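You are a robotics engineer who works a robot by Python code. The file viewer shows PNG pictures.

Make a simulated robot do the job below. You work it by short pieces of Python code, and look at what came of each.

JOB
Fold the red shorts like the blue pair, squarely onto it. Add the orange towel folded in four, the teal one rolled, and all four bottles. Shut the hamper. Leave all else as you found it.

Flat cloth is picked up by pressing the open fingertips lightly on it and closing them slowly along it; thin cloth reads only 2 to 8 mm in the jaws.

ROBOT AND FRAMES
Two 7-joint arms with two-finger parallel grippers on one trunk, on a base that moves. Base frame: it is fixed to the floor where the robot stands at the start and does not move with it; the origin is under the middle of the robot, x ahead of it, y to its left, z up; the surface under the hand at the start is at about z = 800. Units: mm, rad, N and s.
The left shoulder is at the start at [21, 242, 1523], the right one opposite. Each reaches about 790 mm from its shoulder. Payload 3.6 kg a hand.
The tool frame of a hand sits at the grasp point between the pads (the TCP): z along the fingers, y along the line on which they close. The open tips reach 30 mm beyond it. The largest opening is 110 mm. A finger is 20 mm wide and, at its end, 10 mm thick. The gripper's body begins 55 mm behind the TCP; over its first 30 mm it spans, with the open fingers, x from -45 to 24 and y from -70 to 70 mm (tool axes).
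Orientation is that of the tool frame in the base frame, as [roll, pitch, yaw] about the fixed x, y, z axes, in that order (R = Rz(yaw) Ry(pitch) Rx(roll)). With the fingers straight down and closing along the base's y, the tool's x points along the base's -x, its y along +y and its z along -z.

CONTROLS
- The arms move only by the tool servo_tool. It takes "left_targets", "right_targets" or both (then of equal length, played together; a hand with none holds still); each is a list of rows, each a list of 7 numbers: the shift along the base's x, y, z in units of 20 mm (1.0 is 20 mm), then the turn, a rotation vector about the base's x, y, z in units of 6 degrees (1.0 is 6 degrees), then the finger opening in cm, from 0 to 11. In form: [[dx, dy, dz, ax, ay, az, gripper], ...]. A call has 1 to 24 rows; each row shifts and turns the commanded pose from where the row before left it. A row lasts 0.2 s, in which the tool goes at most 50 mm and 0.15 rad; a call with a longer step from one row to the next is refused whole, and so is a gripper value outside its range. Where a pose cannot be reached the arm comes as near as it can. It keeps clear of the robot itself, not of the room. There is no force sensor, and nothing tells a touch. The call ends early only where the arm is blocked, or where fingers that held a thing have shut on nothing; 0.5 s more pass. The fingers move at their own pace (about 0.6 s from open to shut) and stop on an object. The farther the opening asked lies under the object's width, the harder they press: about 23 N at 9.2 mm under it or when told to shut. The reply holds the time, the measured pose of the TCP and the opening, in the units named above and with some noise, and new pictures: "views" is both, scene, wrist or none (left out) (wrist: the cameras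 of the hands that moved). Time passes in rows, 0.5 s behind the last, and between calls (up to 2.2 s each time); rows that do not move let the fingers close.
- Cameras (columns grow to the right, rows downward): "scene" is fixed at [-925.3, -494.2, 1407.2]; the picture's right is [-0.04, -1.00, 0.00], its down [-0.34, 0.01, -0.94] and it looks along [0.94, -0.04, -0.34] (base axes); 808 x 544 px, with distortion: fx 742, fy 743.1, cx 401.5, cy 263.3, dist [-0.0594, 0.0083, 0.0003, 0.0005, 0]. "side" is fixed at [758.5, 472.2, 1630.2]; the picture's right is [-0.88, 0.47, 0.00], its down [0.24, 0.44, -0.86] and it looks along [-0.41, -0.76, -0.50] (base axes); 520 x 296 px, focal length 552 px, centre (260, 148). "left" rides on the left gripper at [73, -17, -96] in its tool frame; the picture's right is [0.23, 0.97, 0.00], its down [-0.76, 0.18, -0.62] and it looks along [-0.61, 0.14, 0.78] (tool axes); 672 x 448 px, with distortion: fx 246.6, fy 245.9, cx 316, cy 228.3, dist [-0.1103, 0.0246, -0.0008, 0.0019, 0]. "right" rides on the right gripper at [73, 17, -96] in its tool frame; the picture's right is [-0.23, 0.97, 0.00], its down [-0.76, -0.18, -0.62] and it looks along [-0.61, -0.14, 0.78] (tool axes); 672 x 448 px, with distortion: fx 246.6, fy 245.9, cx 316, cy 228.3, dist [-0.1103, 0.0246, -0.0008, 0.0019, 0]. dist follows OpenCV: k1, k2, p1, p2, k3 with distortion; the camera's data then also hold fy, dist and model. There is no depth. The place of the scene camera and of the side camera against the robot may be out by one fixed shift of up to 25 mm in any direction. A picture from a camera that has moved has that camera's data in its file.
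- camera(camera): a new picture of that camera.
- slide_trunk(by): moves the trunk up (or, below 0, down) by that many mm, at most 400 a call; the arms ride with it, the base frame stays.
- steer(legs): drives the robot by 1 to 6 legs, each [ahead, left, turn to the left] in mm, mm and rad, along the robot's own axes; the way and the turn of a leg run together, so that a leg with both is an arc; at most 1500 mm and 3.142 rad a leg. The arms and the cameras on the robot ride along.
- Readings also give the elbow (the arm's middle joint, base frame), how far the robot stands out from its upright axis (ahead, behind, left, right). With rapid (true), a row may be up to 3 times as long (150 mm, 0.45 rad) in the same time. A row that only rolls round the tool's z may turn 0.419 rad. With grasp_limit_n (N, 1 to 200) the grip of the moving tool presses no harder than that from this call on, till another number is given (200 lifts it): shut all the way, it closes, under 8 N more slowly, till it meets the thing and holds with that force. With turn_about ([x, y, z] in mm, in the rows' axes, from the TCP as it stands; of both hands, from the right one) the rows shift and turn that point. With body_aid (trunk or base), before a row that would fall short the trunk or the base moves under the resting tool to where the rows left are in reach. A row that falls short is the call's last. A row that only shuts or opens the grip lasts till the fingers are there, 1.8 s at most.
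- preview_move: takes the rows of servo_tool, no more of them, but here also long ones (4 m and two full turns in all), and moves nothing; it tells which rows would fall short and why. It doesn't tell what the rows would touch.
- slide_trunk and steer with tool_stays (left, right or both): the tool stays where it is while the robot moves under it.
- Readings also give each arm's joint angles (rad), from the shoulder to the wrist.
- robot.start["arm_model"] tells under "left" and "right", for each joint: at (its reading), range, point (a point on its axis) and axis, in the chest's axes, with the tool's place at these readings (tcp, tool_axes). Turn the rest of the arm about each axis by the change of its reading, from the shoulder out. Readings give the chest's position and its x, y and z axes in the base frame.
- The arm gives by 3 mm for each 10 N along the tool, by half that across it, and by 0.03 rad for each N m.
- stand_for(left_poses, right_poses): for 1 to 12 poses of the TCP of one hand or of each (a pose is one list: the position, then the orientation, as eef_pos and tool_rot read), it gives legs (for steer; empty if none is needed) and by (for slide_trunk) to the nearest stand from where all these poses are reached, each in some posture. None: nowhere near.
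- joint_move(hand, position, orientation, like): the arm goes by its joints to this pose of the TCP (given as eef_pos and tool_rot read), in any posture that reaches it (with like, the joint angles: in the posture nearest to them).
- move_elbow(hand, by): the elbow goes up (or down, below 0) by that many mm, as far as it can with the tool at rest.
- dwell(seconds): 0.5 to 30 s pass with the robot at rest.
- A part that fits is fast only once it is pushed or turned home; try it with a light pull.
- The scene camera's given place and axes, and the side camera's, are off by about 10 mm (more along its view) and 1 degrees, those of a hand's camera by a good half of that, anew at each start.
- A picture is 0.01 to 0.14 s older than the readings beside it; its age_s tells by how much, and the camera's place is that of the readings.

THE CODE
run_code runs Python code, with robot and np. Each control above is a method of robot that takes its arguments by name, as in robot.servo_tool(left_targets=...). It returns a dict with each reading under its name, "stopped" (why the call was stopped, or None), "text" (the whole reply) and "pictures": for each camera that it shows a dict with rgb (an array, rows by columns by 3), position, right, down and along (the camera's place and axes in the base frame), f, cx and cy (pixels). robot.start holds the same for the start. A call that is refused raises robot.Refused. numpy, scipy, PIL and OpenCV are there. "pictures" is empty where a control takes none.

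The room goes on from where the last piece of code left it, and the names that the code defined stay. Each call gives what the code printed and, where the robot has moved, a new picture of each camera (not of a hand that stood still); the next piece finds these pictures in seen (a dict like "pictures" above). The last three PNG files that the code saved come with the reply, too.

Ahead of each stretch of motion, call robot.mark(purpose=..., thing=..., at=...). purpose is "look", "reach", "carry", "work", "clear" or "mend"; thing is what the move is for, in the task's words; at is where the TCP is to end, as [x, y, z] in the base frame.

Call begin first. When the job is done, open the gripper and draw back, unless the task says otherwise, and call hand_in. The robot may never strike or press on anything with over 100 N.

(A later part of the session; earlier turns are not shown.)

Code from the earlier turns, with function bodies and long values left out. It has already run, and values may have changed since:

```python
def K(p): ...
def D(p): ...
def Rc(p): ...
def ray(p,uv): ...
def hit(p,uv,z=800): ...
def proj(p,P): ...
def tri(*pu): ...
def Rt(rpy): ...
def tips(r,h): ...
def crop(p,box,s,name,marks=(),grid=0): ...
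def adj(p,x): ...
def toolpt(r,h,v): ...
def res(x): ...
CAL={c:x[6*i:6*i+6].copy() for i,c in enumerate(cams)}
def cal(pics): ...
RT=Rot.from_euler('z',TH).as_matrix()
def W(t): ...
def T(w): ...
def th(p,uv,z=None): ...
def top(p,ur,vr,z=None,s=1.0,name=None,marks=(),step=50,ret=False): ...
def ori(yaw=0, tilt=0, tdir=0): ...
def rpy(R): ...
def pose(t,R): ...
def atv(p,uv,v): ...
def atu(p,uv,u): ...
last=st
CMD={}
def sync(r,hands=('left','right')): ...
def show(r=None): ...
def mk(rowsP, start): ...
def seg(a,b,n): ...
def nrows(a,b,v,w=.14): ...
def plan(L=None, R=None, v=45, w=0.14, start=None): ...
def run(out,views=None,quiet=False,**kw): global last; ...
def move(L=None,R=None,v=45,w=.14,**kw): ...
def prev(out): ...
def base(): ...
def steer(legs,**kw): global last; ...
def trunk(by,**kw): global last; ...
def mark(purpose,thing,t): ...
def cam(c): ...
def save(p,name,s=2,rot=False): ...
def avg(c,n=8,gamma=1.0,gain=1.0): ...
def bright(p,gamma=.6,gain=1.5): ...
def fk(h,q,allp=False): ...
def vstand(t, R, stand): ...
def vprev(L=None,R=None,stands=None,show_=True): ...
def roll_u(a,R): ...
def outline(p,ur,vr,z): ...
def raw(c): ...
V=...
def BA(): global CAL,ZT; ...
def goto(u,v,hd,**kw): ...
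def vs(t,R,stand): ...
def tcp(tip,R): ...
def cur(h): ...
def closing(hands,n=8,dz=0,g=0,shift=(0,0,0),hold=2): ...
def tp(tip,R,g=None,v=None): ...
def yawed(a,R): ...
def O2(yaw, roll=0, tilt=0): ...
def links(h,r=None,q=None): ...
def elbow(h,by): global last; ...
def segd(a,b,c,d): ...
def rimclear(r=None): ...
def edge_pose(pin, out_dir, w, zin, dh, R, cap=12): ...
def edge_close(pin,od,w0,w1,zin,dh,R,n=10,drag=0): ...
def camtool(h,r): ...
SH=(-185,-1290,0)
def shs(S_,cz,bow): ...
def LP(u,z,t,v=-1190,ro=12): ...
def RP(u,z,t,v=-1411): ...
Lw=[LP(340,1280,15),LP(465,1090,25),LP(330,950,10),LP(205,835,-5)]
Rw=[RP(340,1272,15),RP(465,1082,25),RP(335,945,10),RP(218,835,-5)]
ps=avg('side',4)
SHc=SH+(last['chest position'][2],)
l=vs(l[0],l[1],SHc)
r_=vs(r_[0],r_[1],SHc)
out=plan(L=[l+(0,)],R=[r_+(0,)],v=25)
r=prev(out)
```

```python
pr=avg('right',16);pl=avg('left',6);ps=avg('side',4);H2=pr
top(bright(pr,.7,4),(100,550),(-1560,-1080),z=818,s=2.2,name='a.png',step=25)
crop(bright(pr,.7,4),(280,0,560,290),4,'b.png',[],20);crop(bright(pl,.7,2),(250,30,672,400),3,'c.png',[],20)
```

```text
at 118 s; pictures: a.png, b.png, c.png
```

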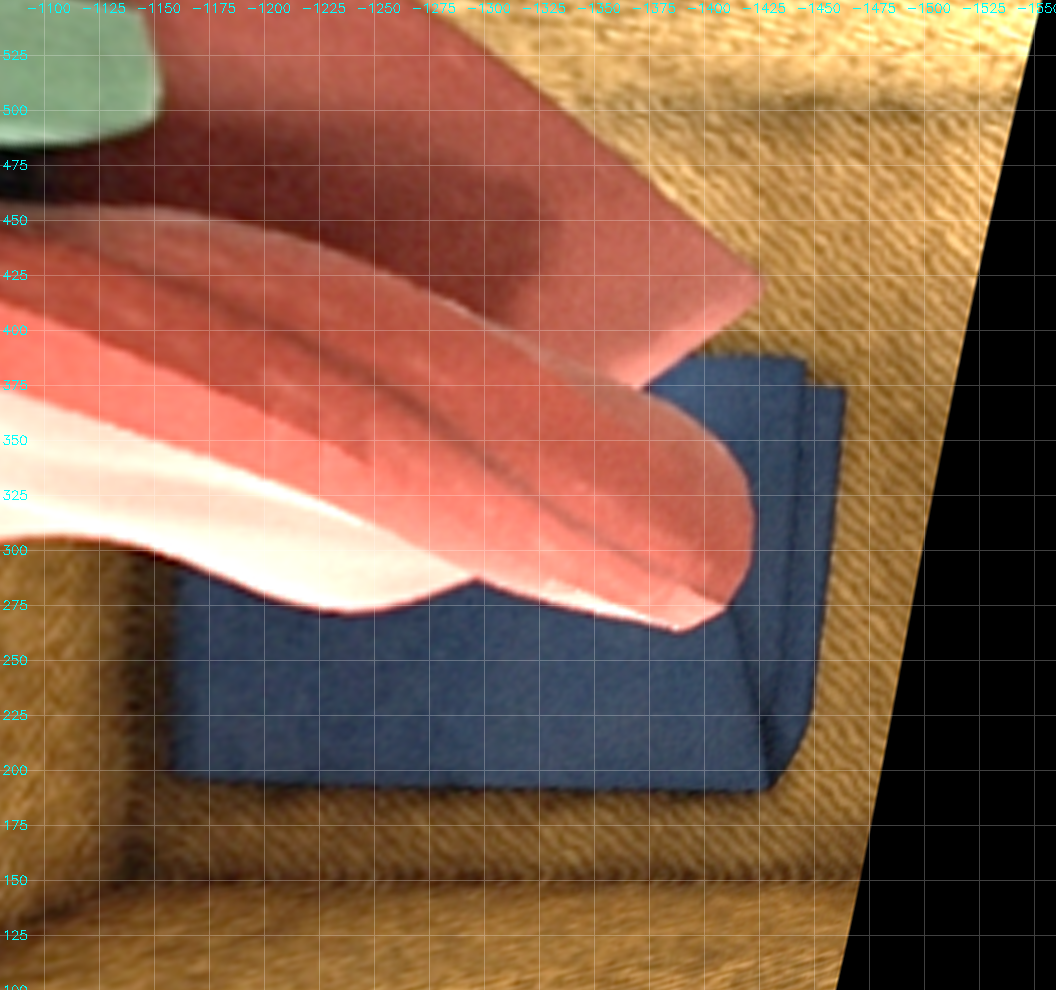

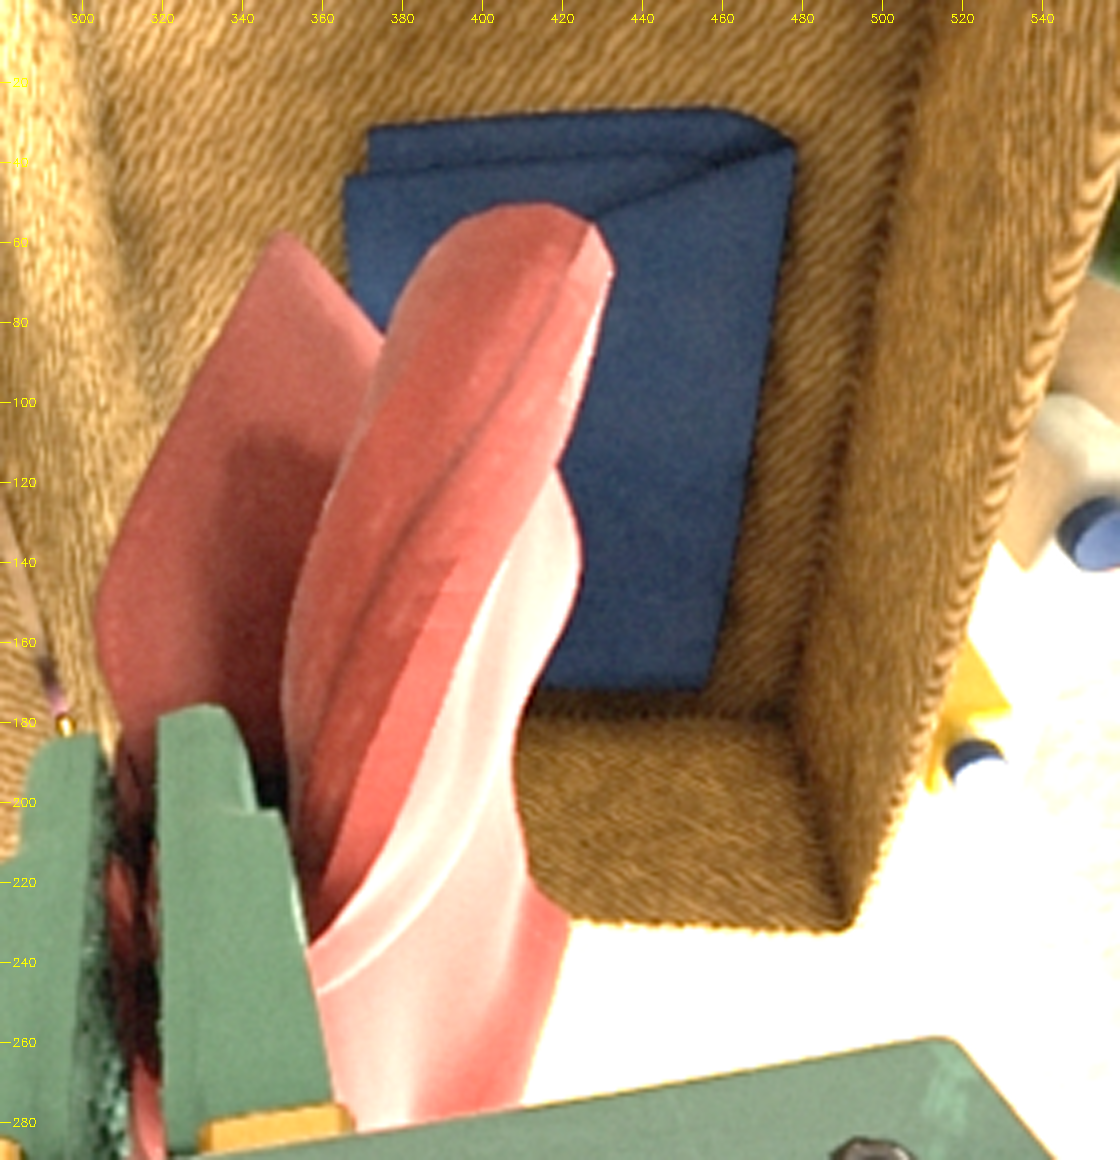

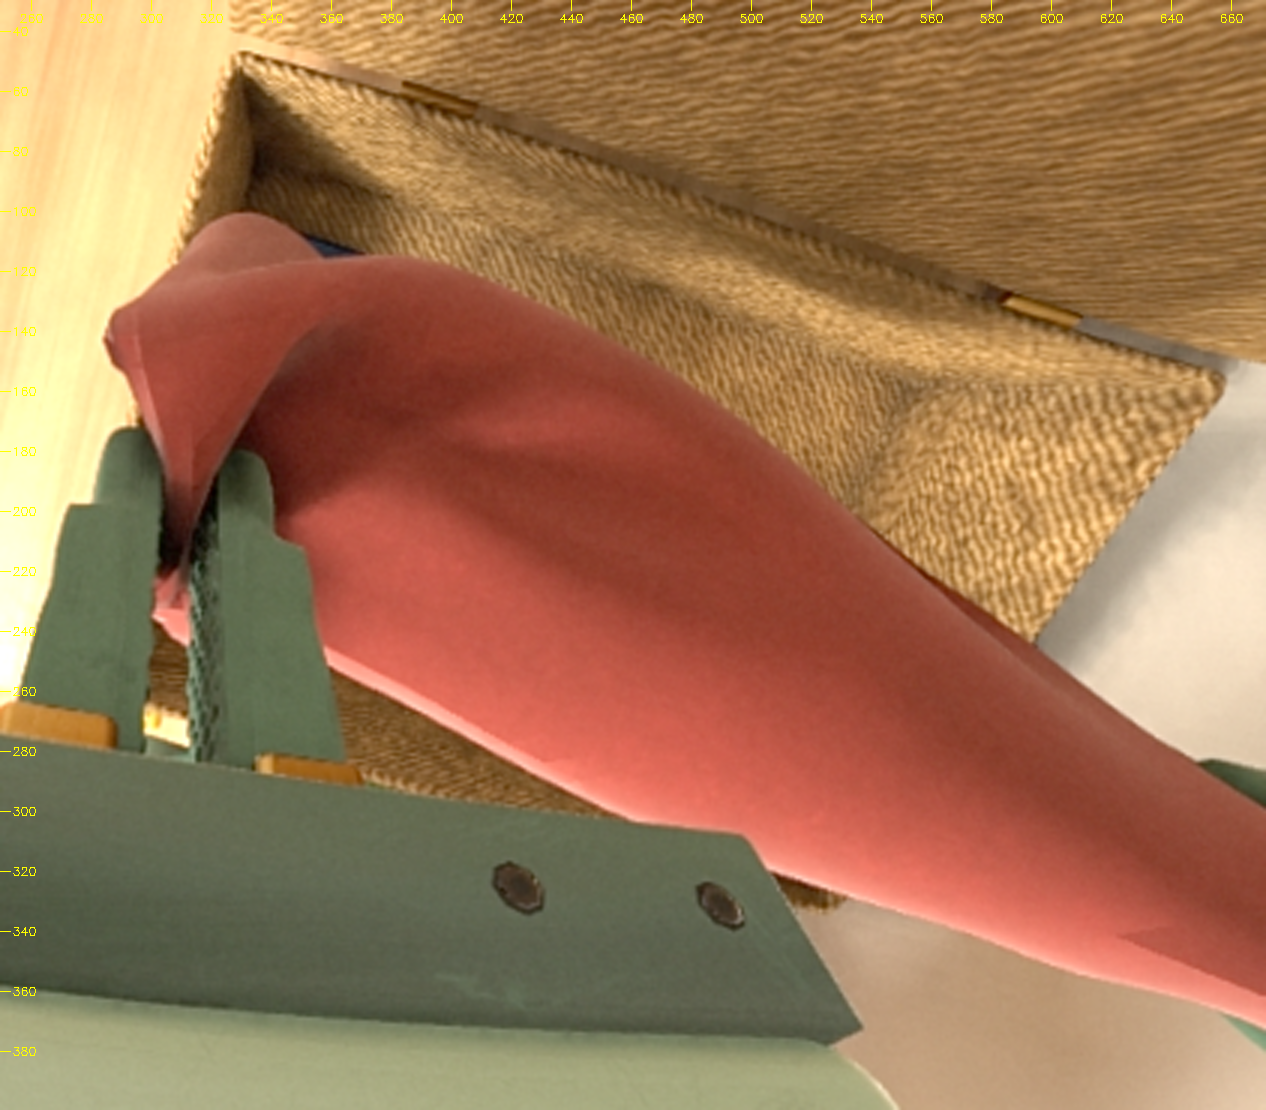

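```python
print([T(tri((adj(V['H1'][1],CAL['right']),a),(H2,b))[0]) for a,b in(((301,209),(365.5,44)),((291.5,205),(371.5,31.5)))])
out=plan(L=[LP(415,1200,23),LP(440,1085,25)],R=[RP(415,1192,23,-1409),RP(440,1077,25,-1409)],v=22)
r=prev(out)
if 'every row' in r['text']:
    mark('carry','red shorts',[428,-1300,1110]); run(out); rimclear()
    pr=avg('right',12);pl=avg('left',6);ps=avg('side',4)
    crop(bright(pr,.7,4),(200,0,560,290),4,'b.png',[],20);crop(bright(pl,.7,2.5),(200,0,672,400),3,'c.png',[],20);crop(bright(ps,.8,1.5),(40,0,260,100),6,'a.png')
```

```text
[array([  389.71, -1443.42,   802.3 ]), array([  375.81, -1463.96,   797.1 ])]
every row is in reach
left T [  427.8 -1197.9  1111. ] err [ 0.2 -1.7 -0.6] z [ 0.41  0.22 -0.89] y [ 0.09 -0.98 -0.19] grip 8.0 elb [  159. -1021.  1264.] q [ 1.39  0.18 -1.33  1.17  1.43 -1.93 -1.54]
right T [  427.4 -1411.3  1103.9] err [ 0.1 -1.2 -0.3] z [ 0.42  0.03 -0.91] y [-0.91 -0.03 -0.42] grip 6.8 elb [  149. -1629.  1299.] q [ 1.51  0.41 -1.58  1.33  1.56 -1.44 -0.21]
base [ -182.14 -1285.32] -0.3 chest [ -165.52 -1287.76  1330.6 ] t 120.3 stopped None
left rim dist: upper 290 fore 274 wrist 261
right rim dist: upper 306 fore 305 wrist 271
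at 122 s; pictures: scene, right, left, side, b.png, c.png, a.png
```

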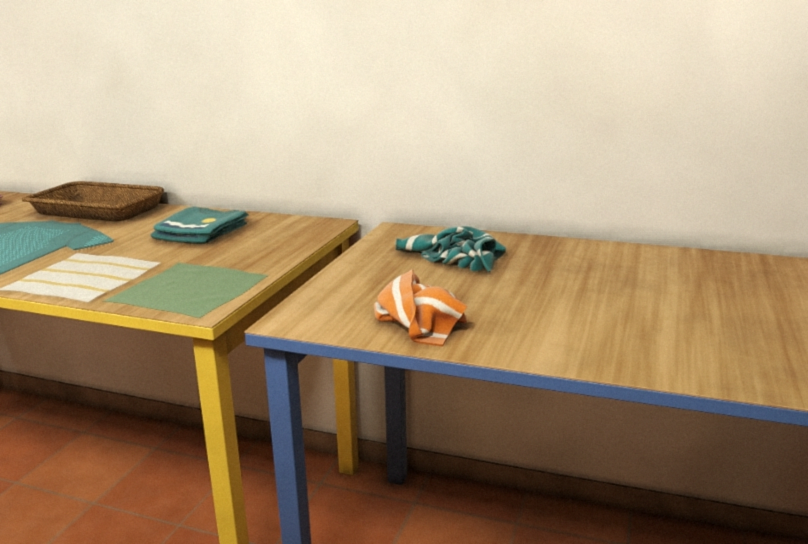

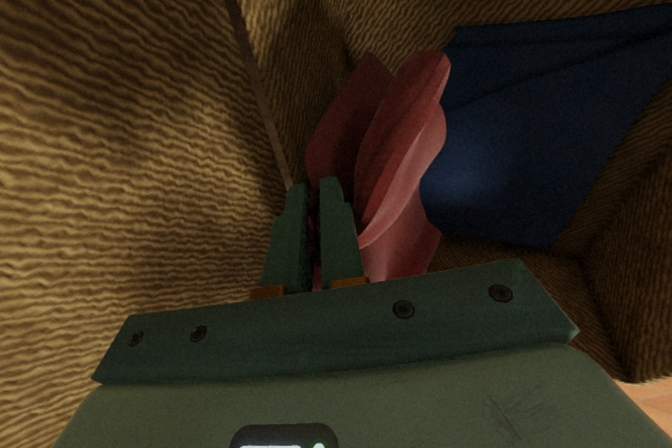

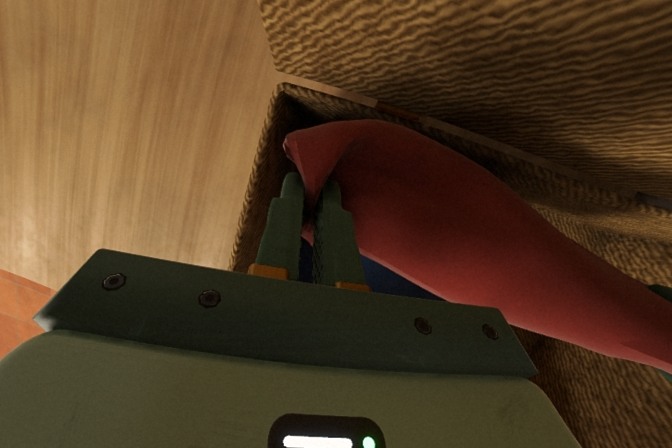

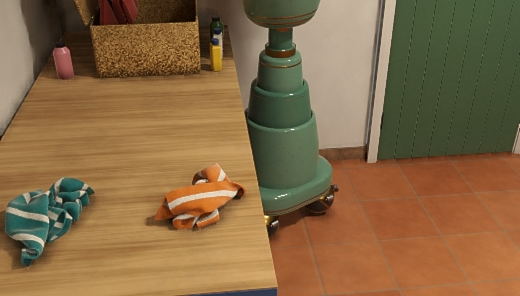

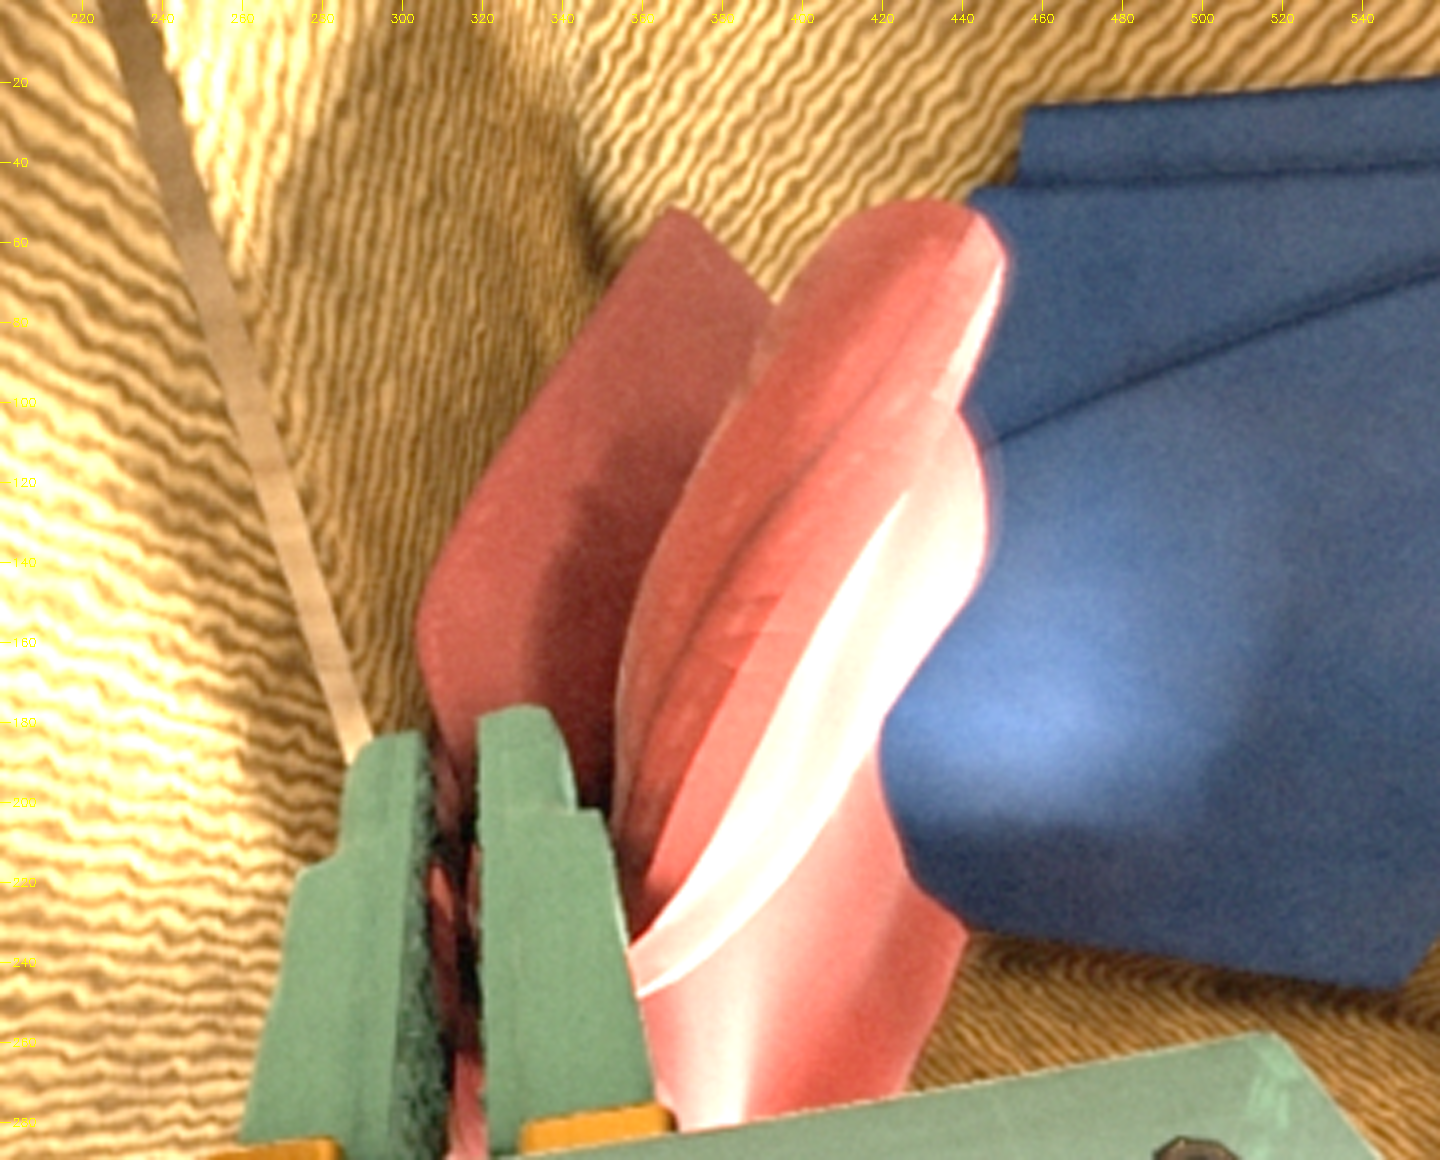

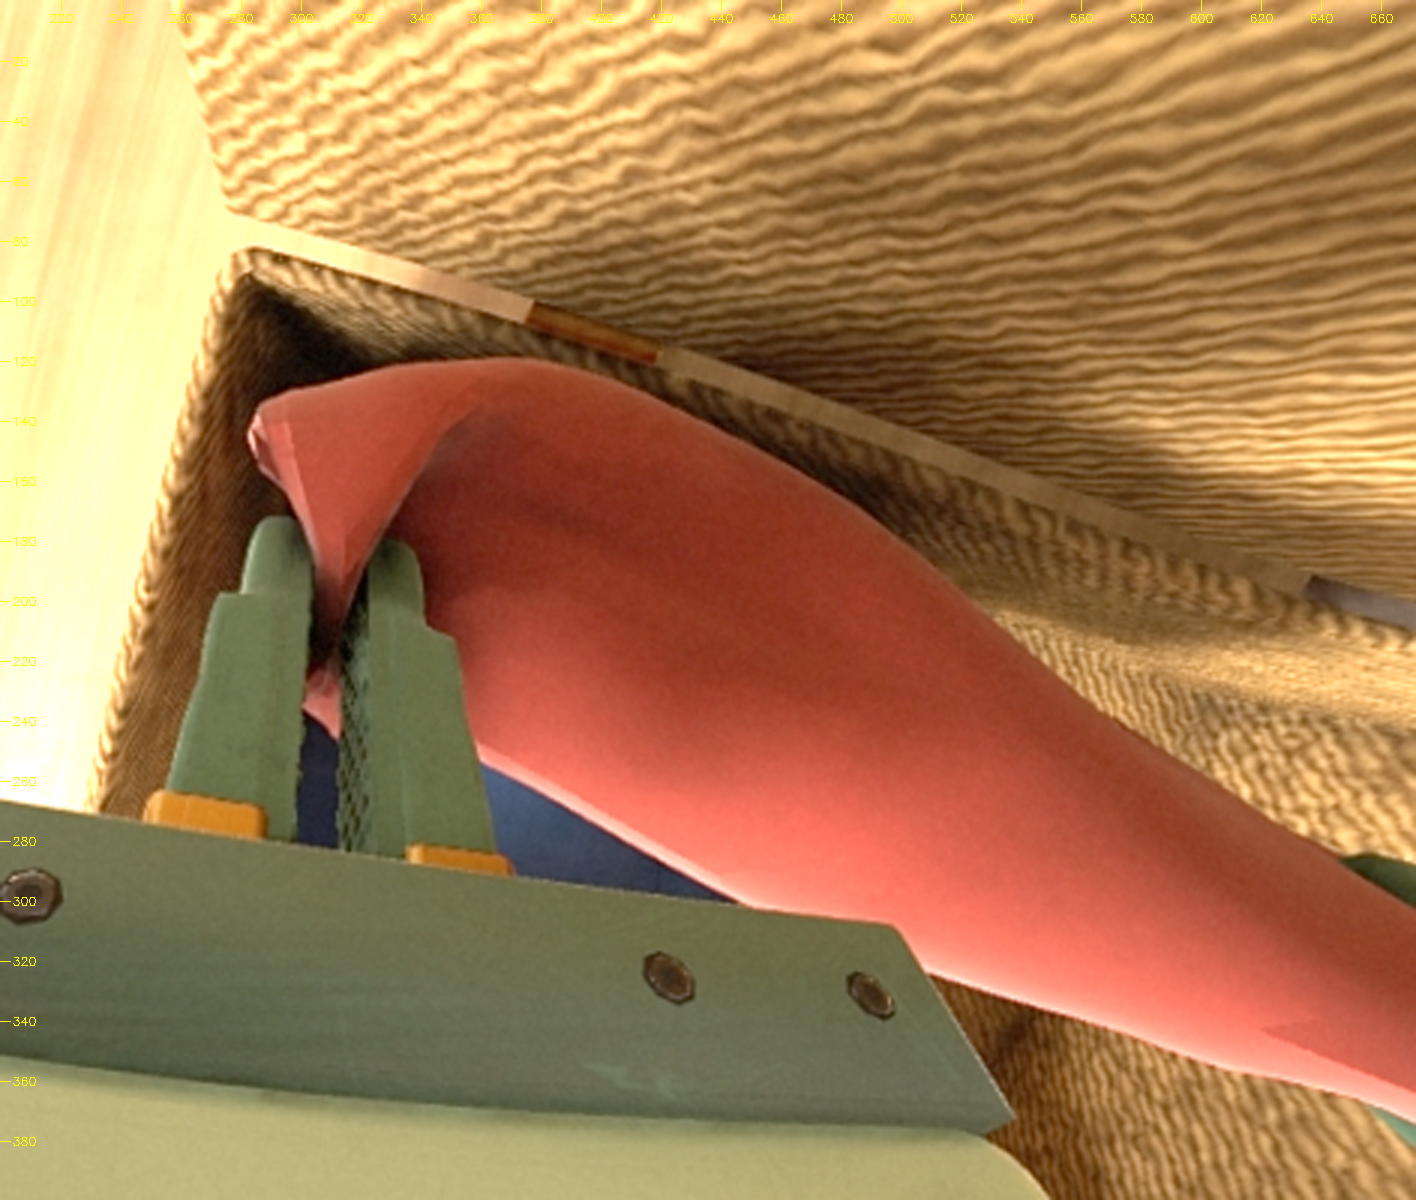

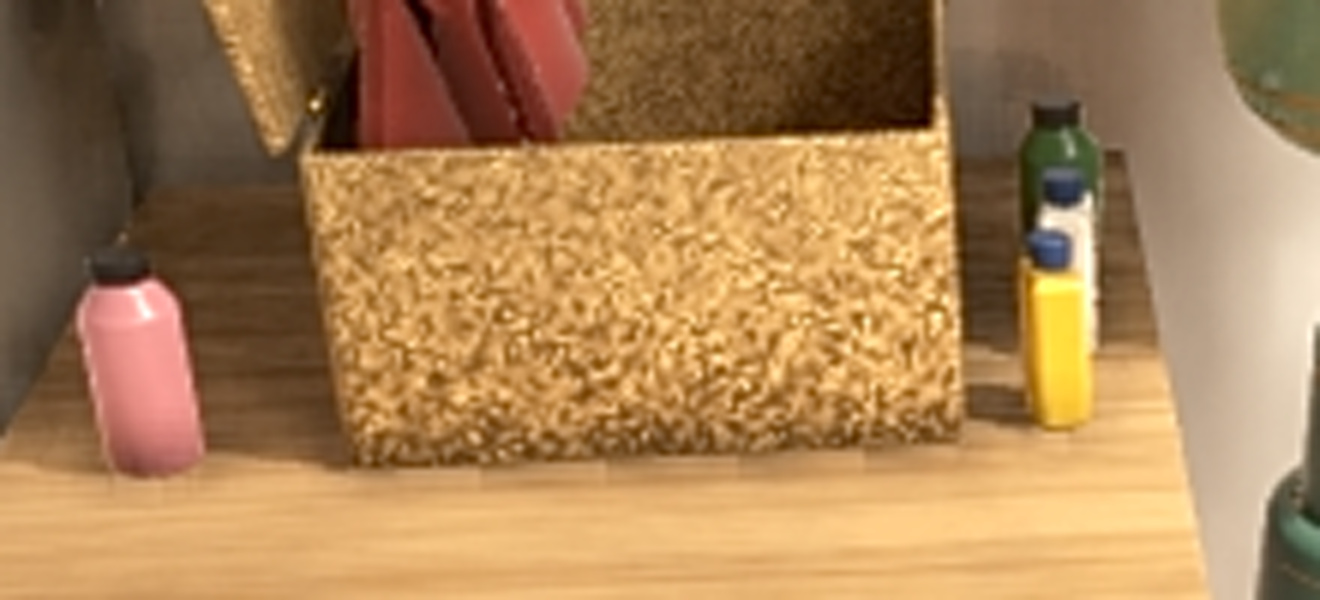

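```python
out=plan(L=[LP(436,1082,48),LP(412,1045,50),LP(395,1012,50)],R=[RP(436,1074,48,-1409),RP(412,1037,50,-1409),RP(395,1004,50,-1409)],v=16,w=.1)
r=prev(out)
if 'every row' in r['text']:
    mark('work','red shorts',[372,-1300,1030]); run(out); rimclear()
    pr=avg('right',12);pl=avg('left',6);ps=avg('side',4)
    save(bright(pr,.7,4),'b.png');save(bright(pl,.7,2.5),'c.png');crop(bright(ps,.8,1.5),(40,0,260,100),6,'a.png')
```

```text
every row is in reach
left T [  371.5 -1197.6  1030.5] err [-1.  -1.3 -0.4] z [ 0.75  0.21 -0.63] y [ 0.16 -0.98 -0.13] grip 8.0 elb [ 126. -970. 1195.] q [ 1.15  0.34 -1.55  1.62  0.79 -1.81 -1.09]
right T [  372.1 -1411.   1023.6] err [ 0.  -1.   0.3] z [ 0.77  0.03 -0.64] y [-0.64 -0.04 -0.77] grip 6.7 elb [  113. -1670.  1227.] q [ 1.25  0.56 -1.7   1.74  0.66 -1.34  0.33]
base [ -182.14 -1285.32] -0.3 chest [ -165.69 -1287.61  1331.6 ] t 124.7 stopped None
left rim dist: upper 253 fore 169 wrist 160
right rim dist: upper 236 fore 174 wrist 171
at 126 s; pictures: scene, right, left, side, b.png, c.png, a.png
```

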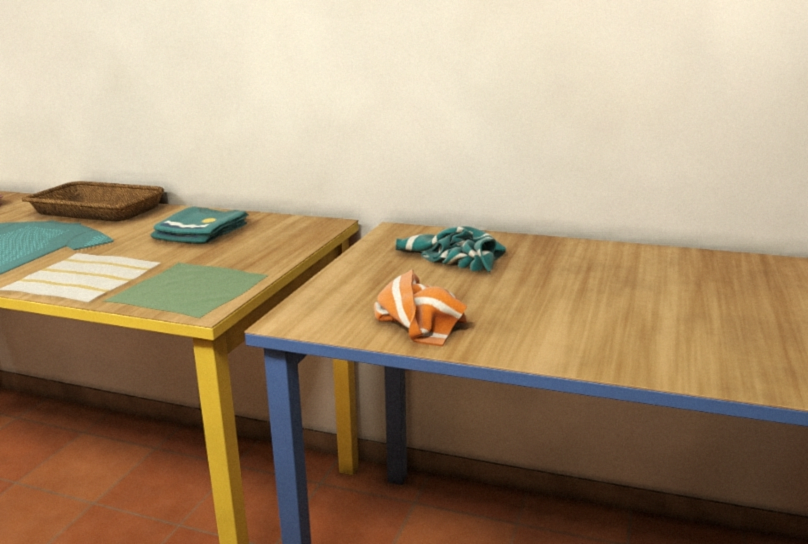

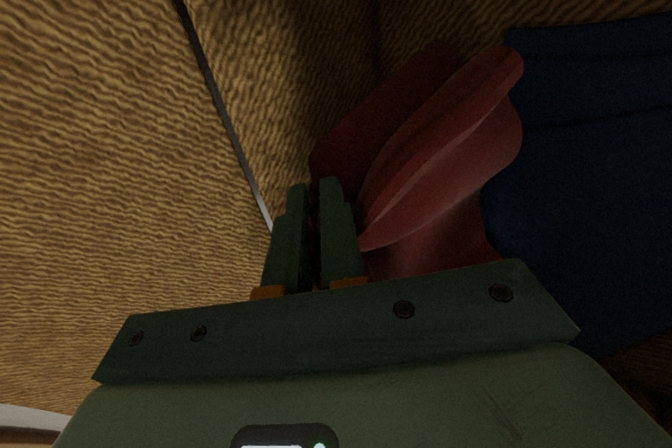

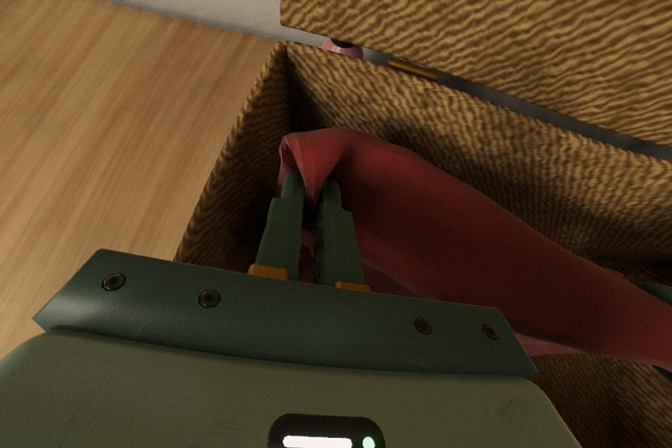

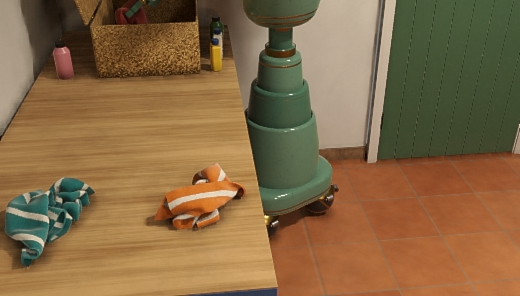

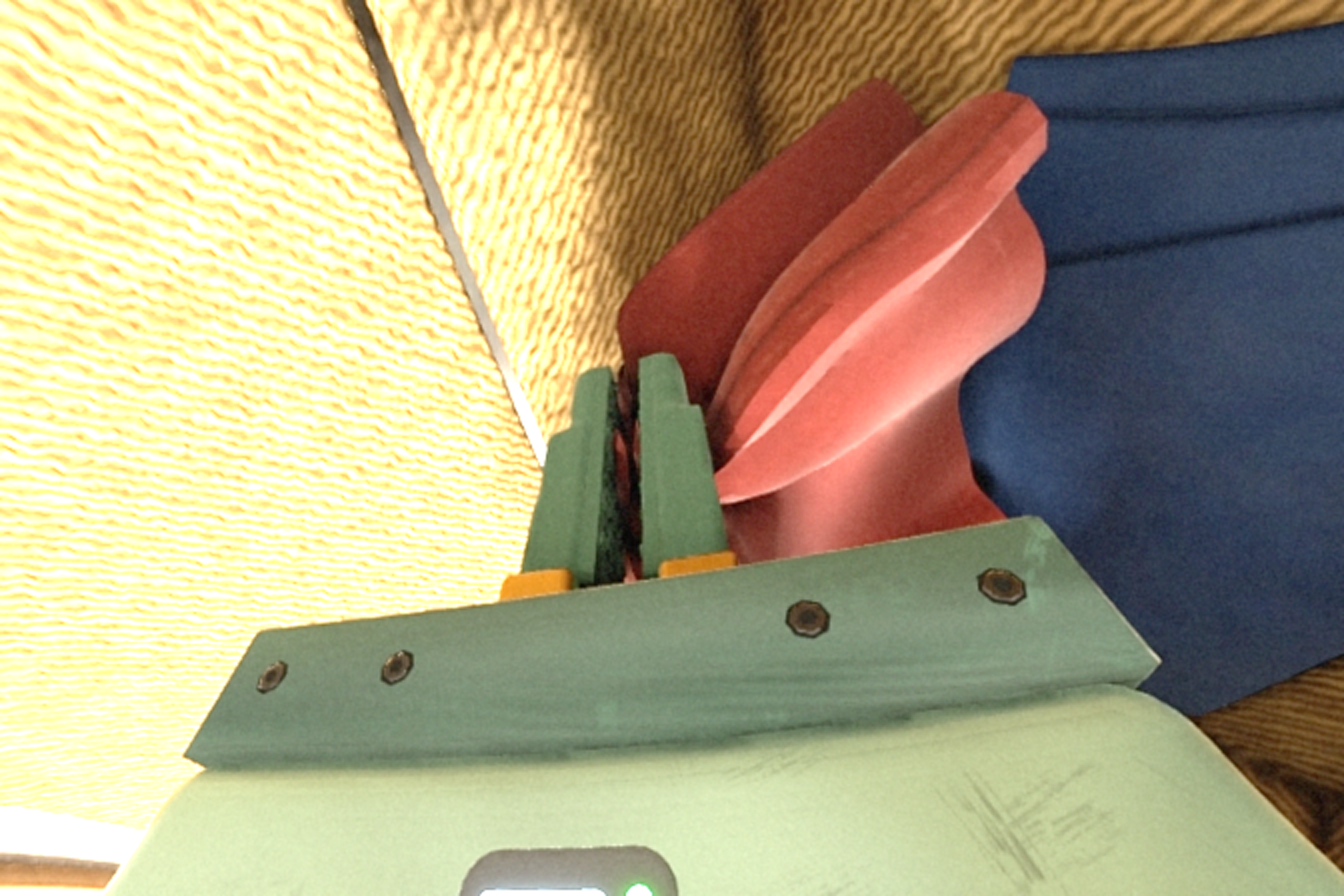

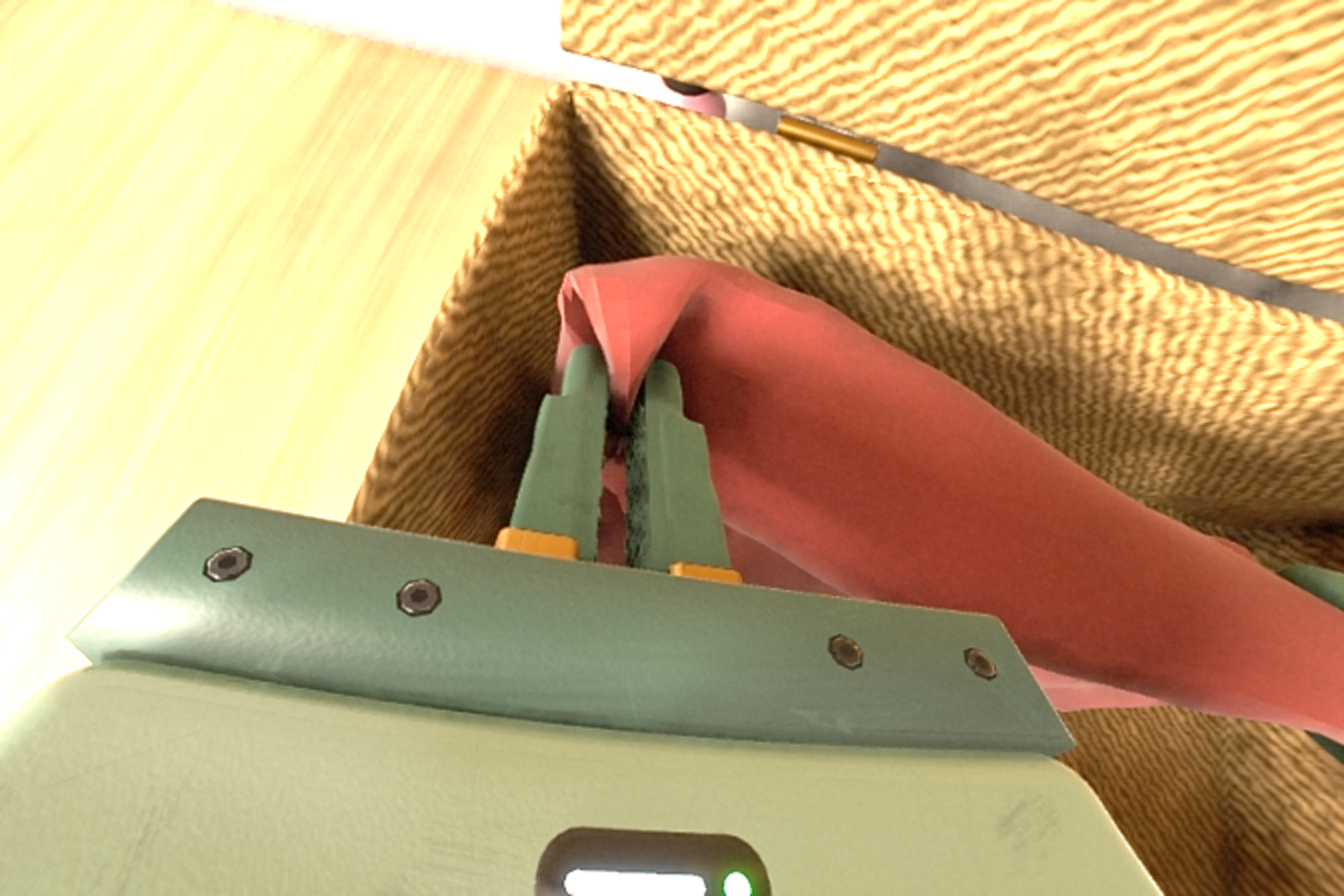

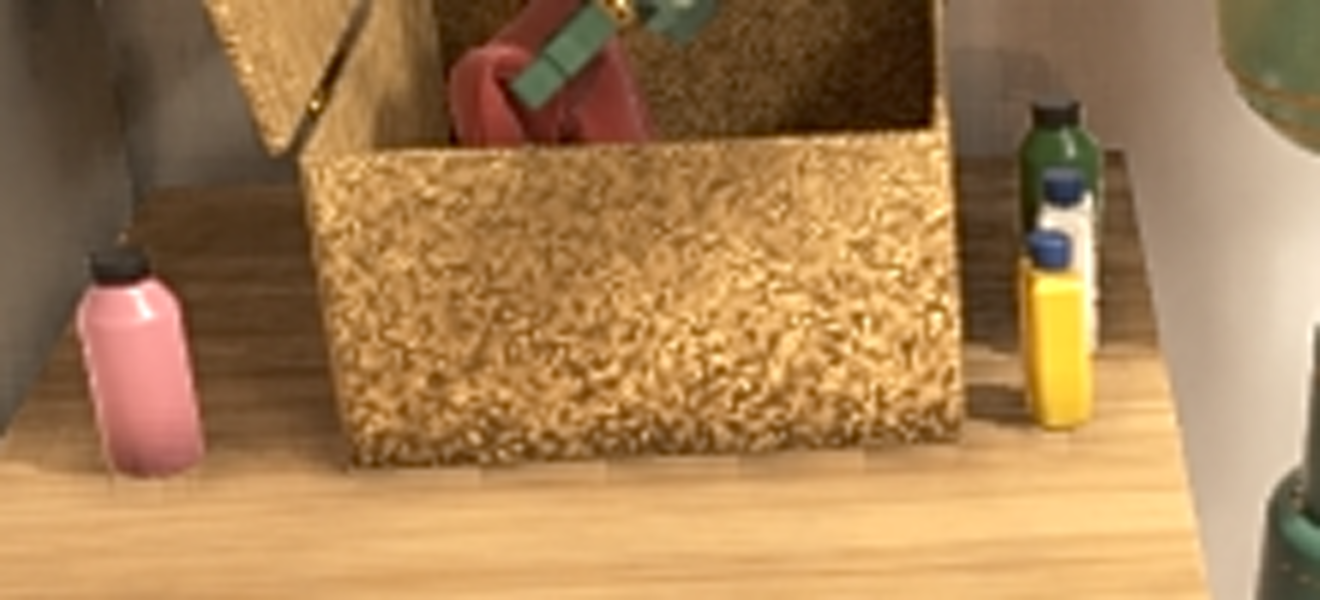

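```python
mark('work','red shorts',[372,-1300,1030])
keep={h:list(CMD[h]) for h in CMD}
goto(-205,-1210,-0.3,tool_stays='both'); rimclear()
print([T(last[h+'_eef_pos'])-T(keep[h][0]) for h in keep])
print(th(H2,[(478,35.5)],812))
```

```text
left T [  371.6 -1197.3  1030.3] err [0. 0. 0.] z [ 0.75  0.21 -0.63] y [ 0.16 -0.98 -0.13] grip 8.0 elb [ 114. -975. 1197.] q [ 1.18  0.08 -1.54  1.31  0.78 -1.75 -1.14]
right T [  371.3 -1410.5  1023.6] err [0. 0. 0.] z [ 0.77  0.03 -0.64] y [-0.64 -0.04 -0.77] grip 6.7 elb [   68. -1638.  1245.] q [ 1.29  0.72 -1.72  1.71  0.63 -1.1   0.19]
base [ -212.8  -1209.26] -0.3 chest [ -189.56 -1211.91  1331.8 ] t 128.4 stopped None
left rim dist: upper 253 fore 171 wrist 161
right rim dist: upper 263 fore 175 wrist 171
[array([-0.88, -1.09, -0.56]), array([-0.73, -0.41,  0.33])]
[[  191.09 -1429.58   812.  ]]
at 129 s; pictures: scene, side
```

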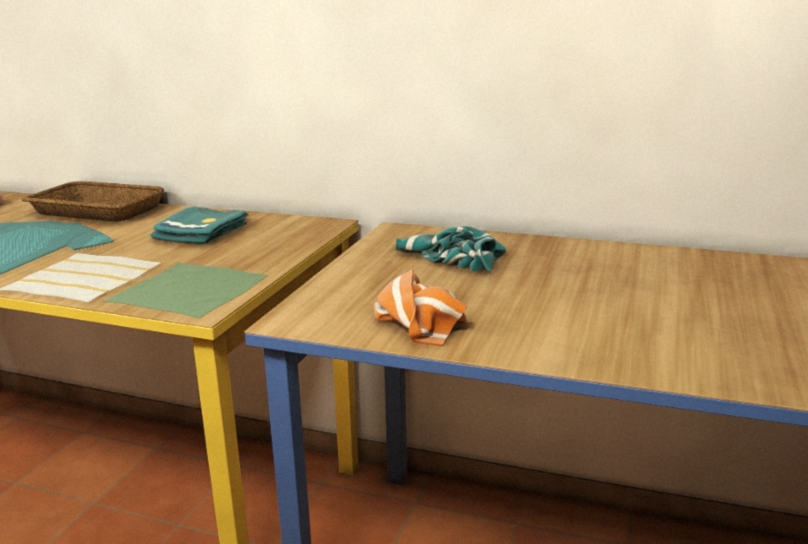

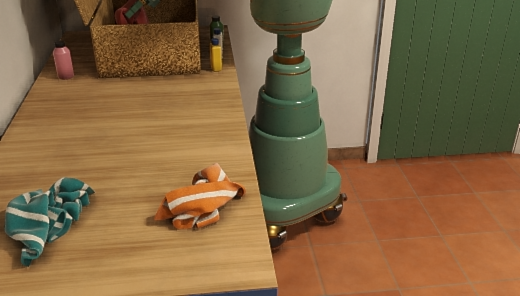

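```python
def handpts(h,w):
    s=1 if h=='right' else -1; P=[]
    def box(xs,ys,zs):
        for x in np.linspace(*xs,3):
            for y in np.linspace(*ys,3):
                for z in np.linspace(*zs,4): P.append((x,y,z))
    box((-24,24),(-58,58),(-55,-102)); box((-45,-24),(-22,22),(-55,-102)); box((62,108),(17*s-17,17*s+17),(-88,-128)); box((30,80),(0,17*s),(-115,-135))
    for sg in(-1,1): box((-10,10),(sg*w/2,sg*(w/2+10)),(30,5)); box((-12,12),(sg*w/2,sg*(w/2+16)),(5,-65))
    for a in np.arange(0,6.28,.52):
        for z,rr in((-105,37),(-130,38),(-160,42),(-190,48)): P.append((rr*np.cos(a),rr*np.sin(a),z))
    return np.array(P)
WALLS=[((141,151),(-1672,-1122),(797,994)),((498,508),(-1672,-1122),(797,994)),((141,508),(-1132,-1122),(797,994)),((141,508),(-1672,-1662),(797,994))]
OBST={}
def bdist(P,b):
    lo=np.array([x[0] for x in b]);hi=np.array([x[1] for x in b]);d=np.maximum(lo-P,P-hi)
    return np.where((d<0).all(1),d.max(1),np.linalg.norm(np.maximum(d,0),axis=1)).min()
def hclear(out,skip=()):
    for h,o in out.items():
        best={}
        for i,(p,R,g) in enumerate(o):
            P=T(p+handpts(h,max(g,8))@R.T)
            for nm,b in list(zip(('front','back','left','right'),WALLS))+list(OBST.items()):
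                if nm in skip: continue
                d=bdist(P,b)
                if nm not in best or d<best[nm][0]: best[nm]=(round(float(d)),i)
        print(h,{k:v for k,v in best.items() if v[0]<60})
out=plan(L=[LP(385,988,48),LP(352,972,39),LP(315,955,27)],R=[RP(385,980,48,-1409),RP(352,964,39,-1409),RP(318,948,27,-1409)],v=14,w=.09)
hclear(out)
r=prev(out)
if 'every row' in r['text']:
    mark('work','red shorts',[303,-1300,980]); run(out); rimclear()
    pr=avg('right',12);pl=avg('left',6)
    save(bright(pr,.7,4),'b.png');save(bright(pl,.7,2.5),'c.png')
```

```text
left {'left': (40, 7)}
right {}
every row is in reach
left T [  301.6 -1196.8   980.8] err [-0.1 -0.6 -0.3] z [ 0.45  0.21 -0.87] y [ 0.09 -0.98 -0.19] grip 8.0 elb [ 102. -971. 1173.] q [ 1.08  0.09 -1.44  1.37  1.15 -1.94 -1.21]
right T [  304.9 -1410.8   974.2] err [ 0.5 -0.8 -0.5] z [ 0.45  0.03 -0.89] y [-0.89 -0.04 -0.45] grip 6.7 elb [   71. -1640.  1255.] q [ 1.34  0.72 -1.8   1.74  1.12 -1.17  0.02]
base [ -212.73 -1209.45] -0.3 chest [ -189.14 -1212.71  1331.1 ] t 131.5 stopped None
left rim dist: upper 238 fore 158 wrist 145
right rim dist: upper 271 fore 169 wrist 144
at 132 s; pictures: scene, right, left, side, b.png, c.png
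```

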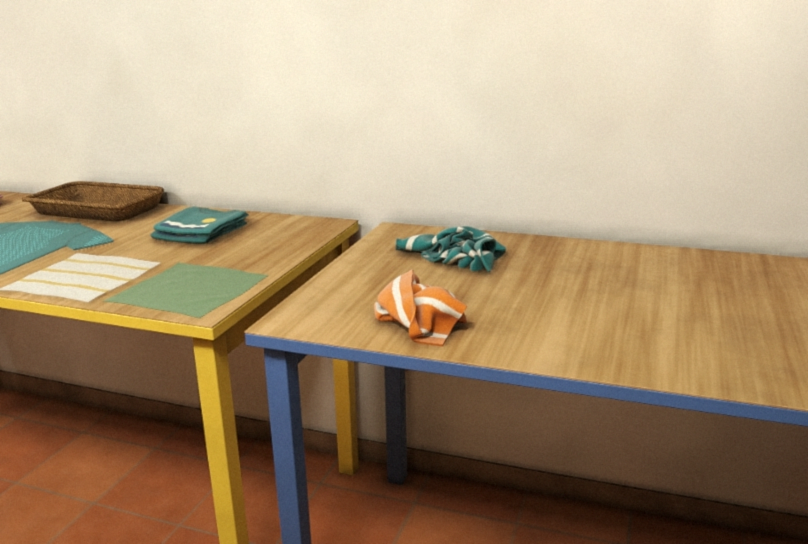

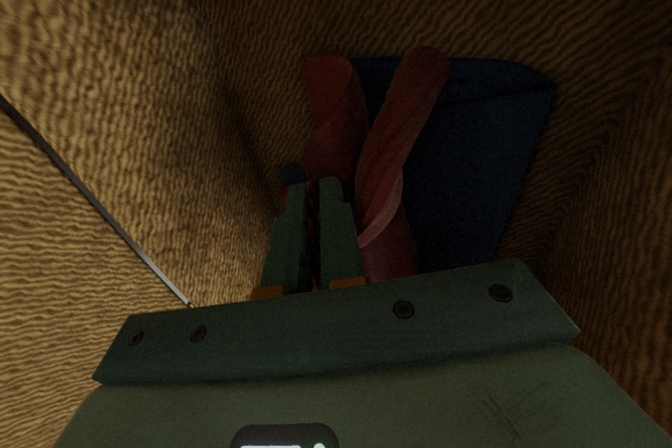

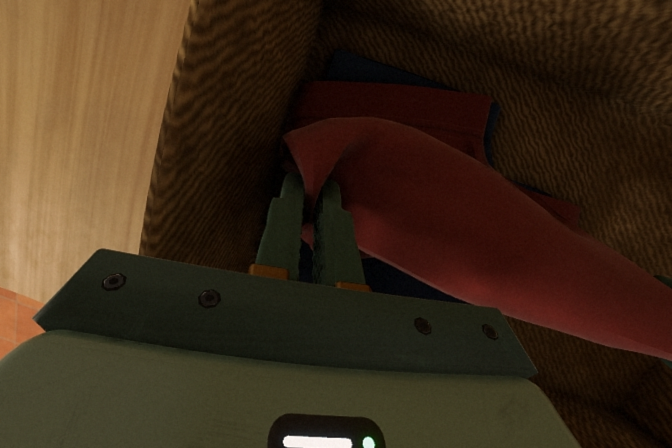

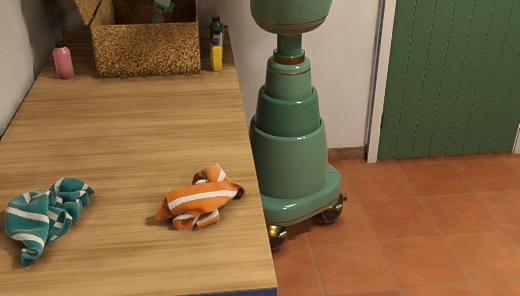

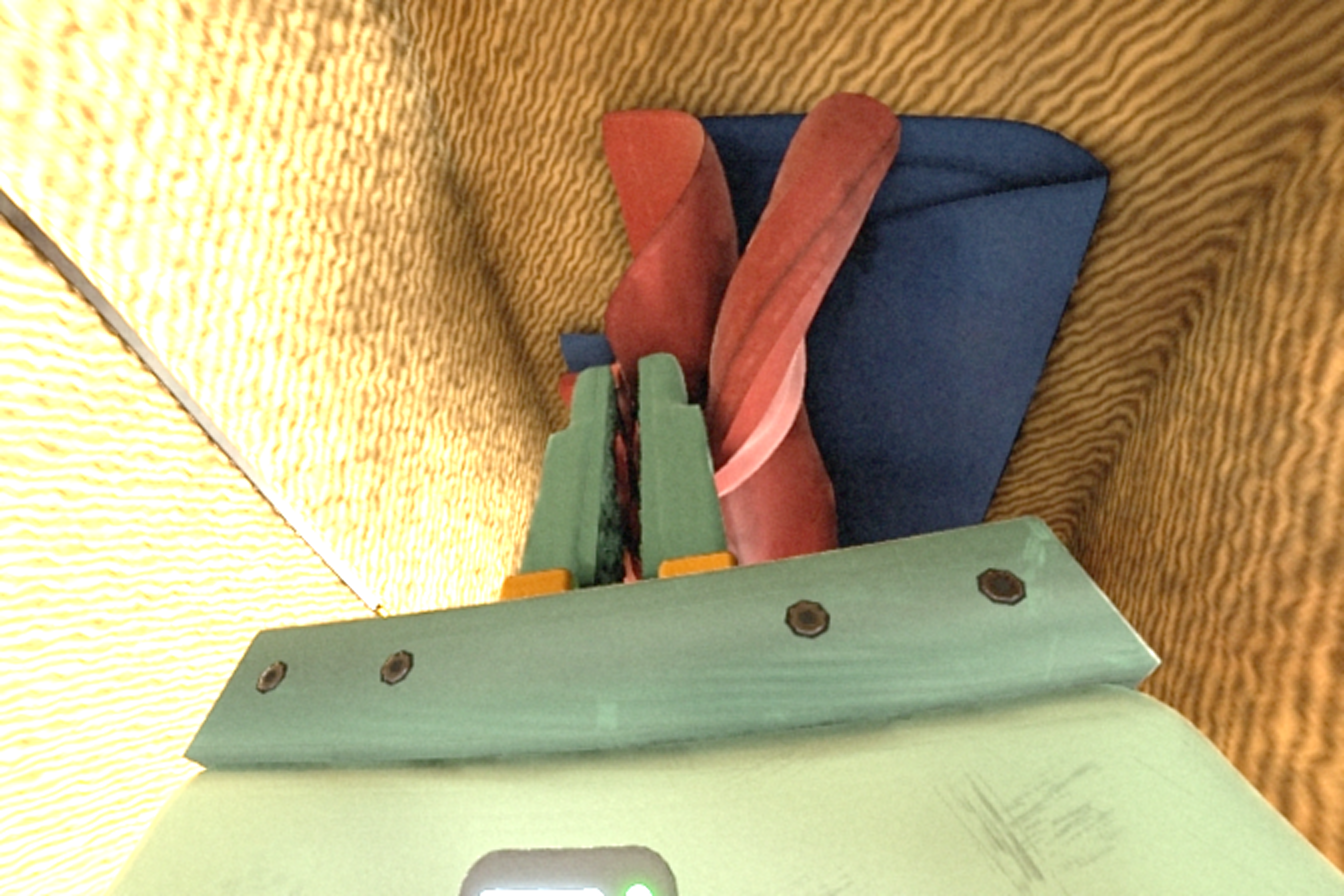

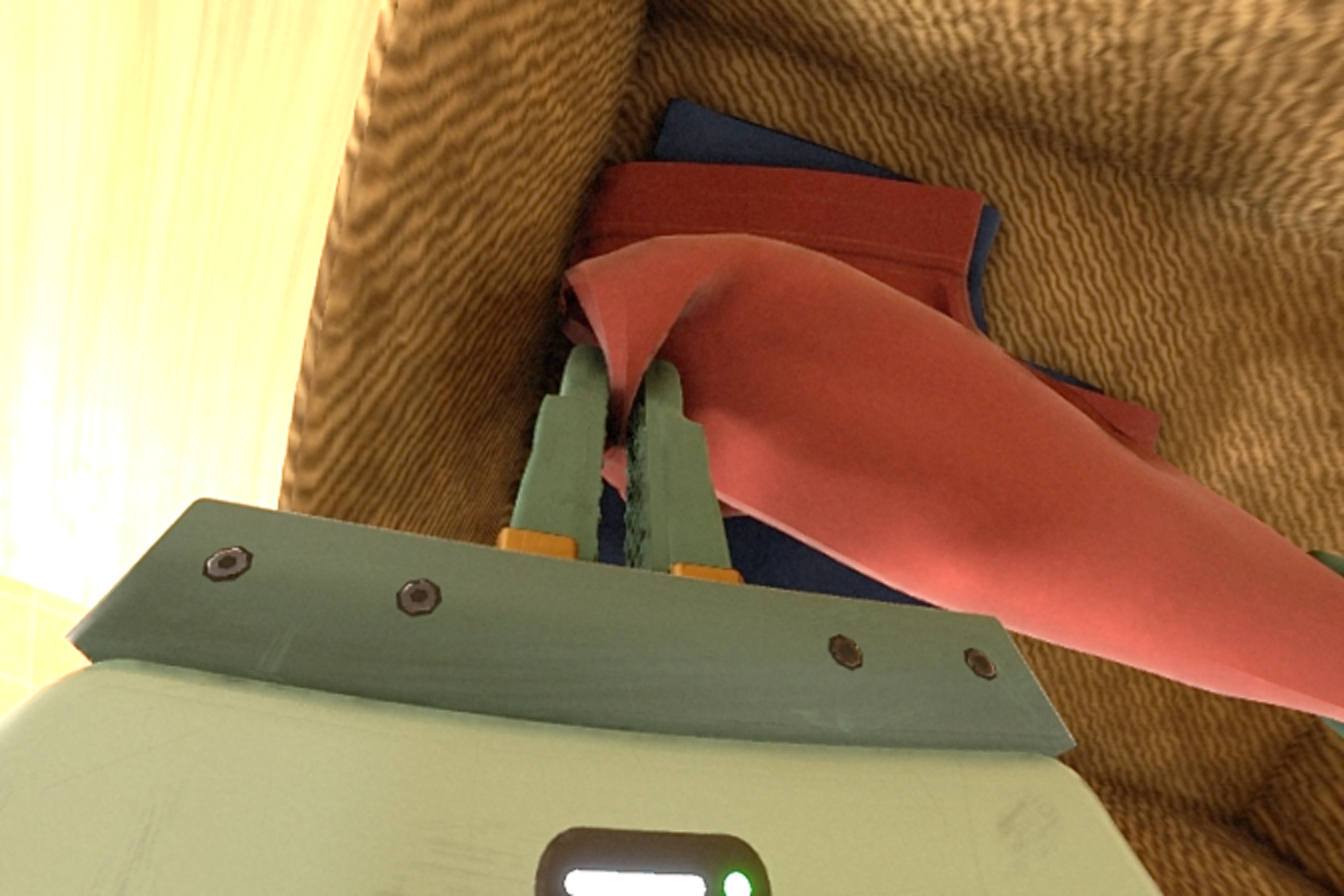

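```python
top(bright(pr,.7,4),(150,520),(-1520,-1150),z=815,s=2.6,name='a.png',step=25)
top(bright(pl,.7,4),(150,520),(-1520,-1100),z=818,s=2.6,name='b.png',step=25)
tipR=T(last['right_eef_pos'])+30*(RT.T@Rt(last['right_tool_rot']))[:,2];print(tipR,T(pr['position']))
for z in(812,825,840,860): 
    q=th(pr,[(445,58),(412,52),(301,56)],z);print(z,q.round(),np.linalg.norm(q-tipR,axis=1).round())
crop(bright(avg('right',24),.7,5),(280,30,480,290),5,'c.png',[],20)
```

```text
[  318.53 -1409.93   947.48] [  250.86 -1486.69  1047.01]
812 [[  265. -1452.   812.]
 [  290. -1459.   812.]
 [  389. -1470.   812.]] [152. 147. 164.]
825 [[  264. -1454.   825.]
 [  287. -1461.   825.]
 [  382. -1471.   825.]] [141. 136. 151.]
840 [[  263. -1457.   840.]
 [  285. -1463.   840.]
 [  373. -1472.   840.]] [129. 124. 136.]
860 [[  262. -1459.   860.]
 [  282. -1465.   860.]
 [  361. -1474.   860.]] [115. 110. 116.]
at 132 s; pictures: a.png, b.png, c.png
```

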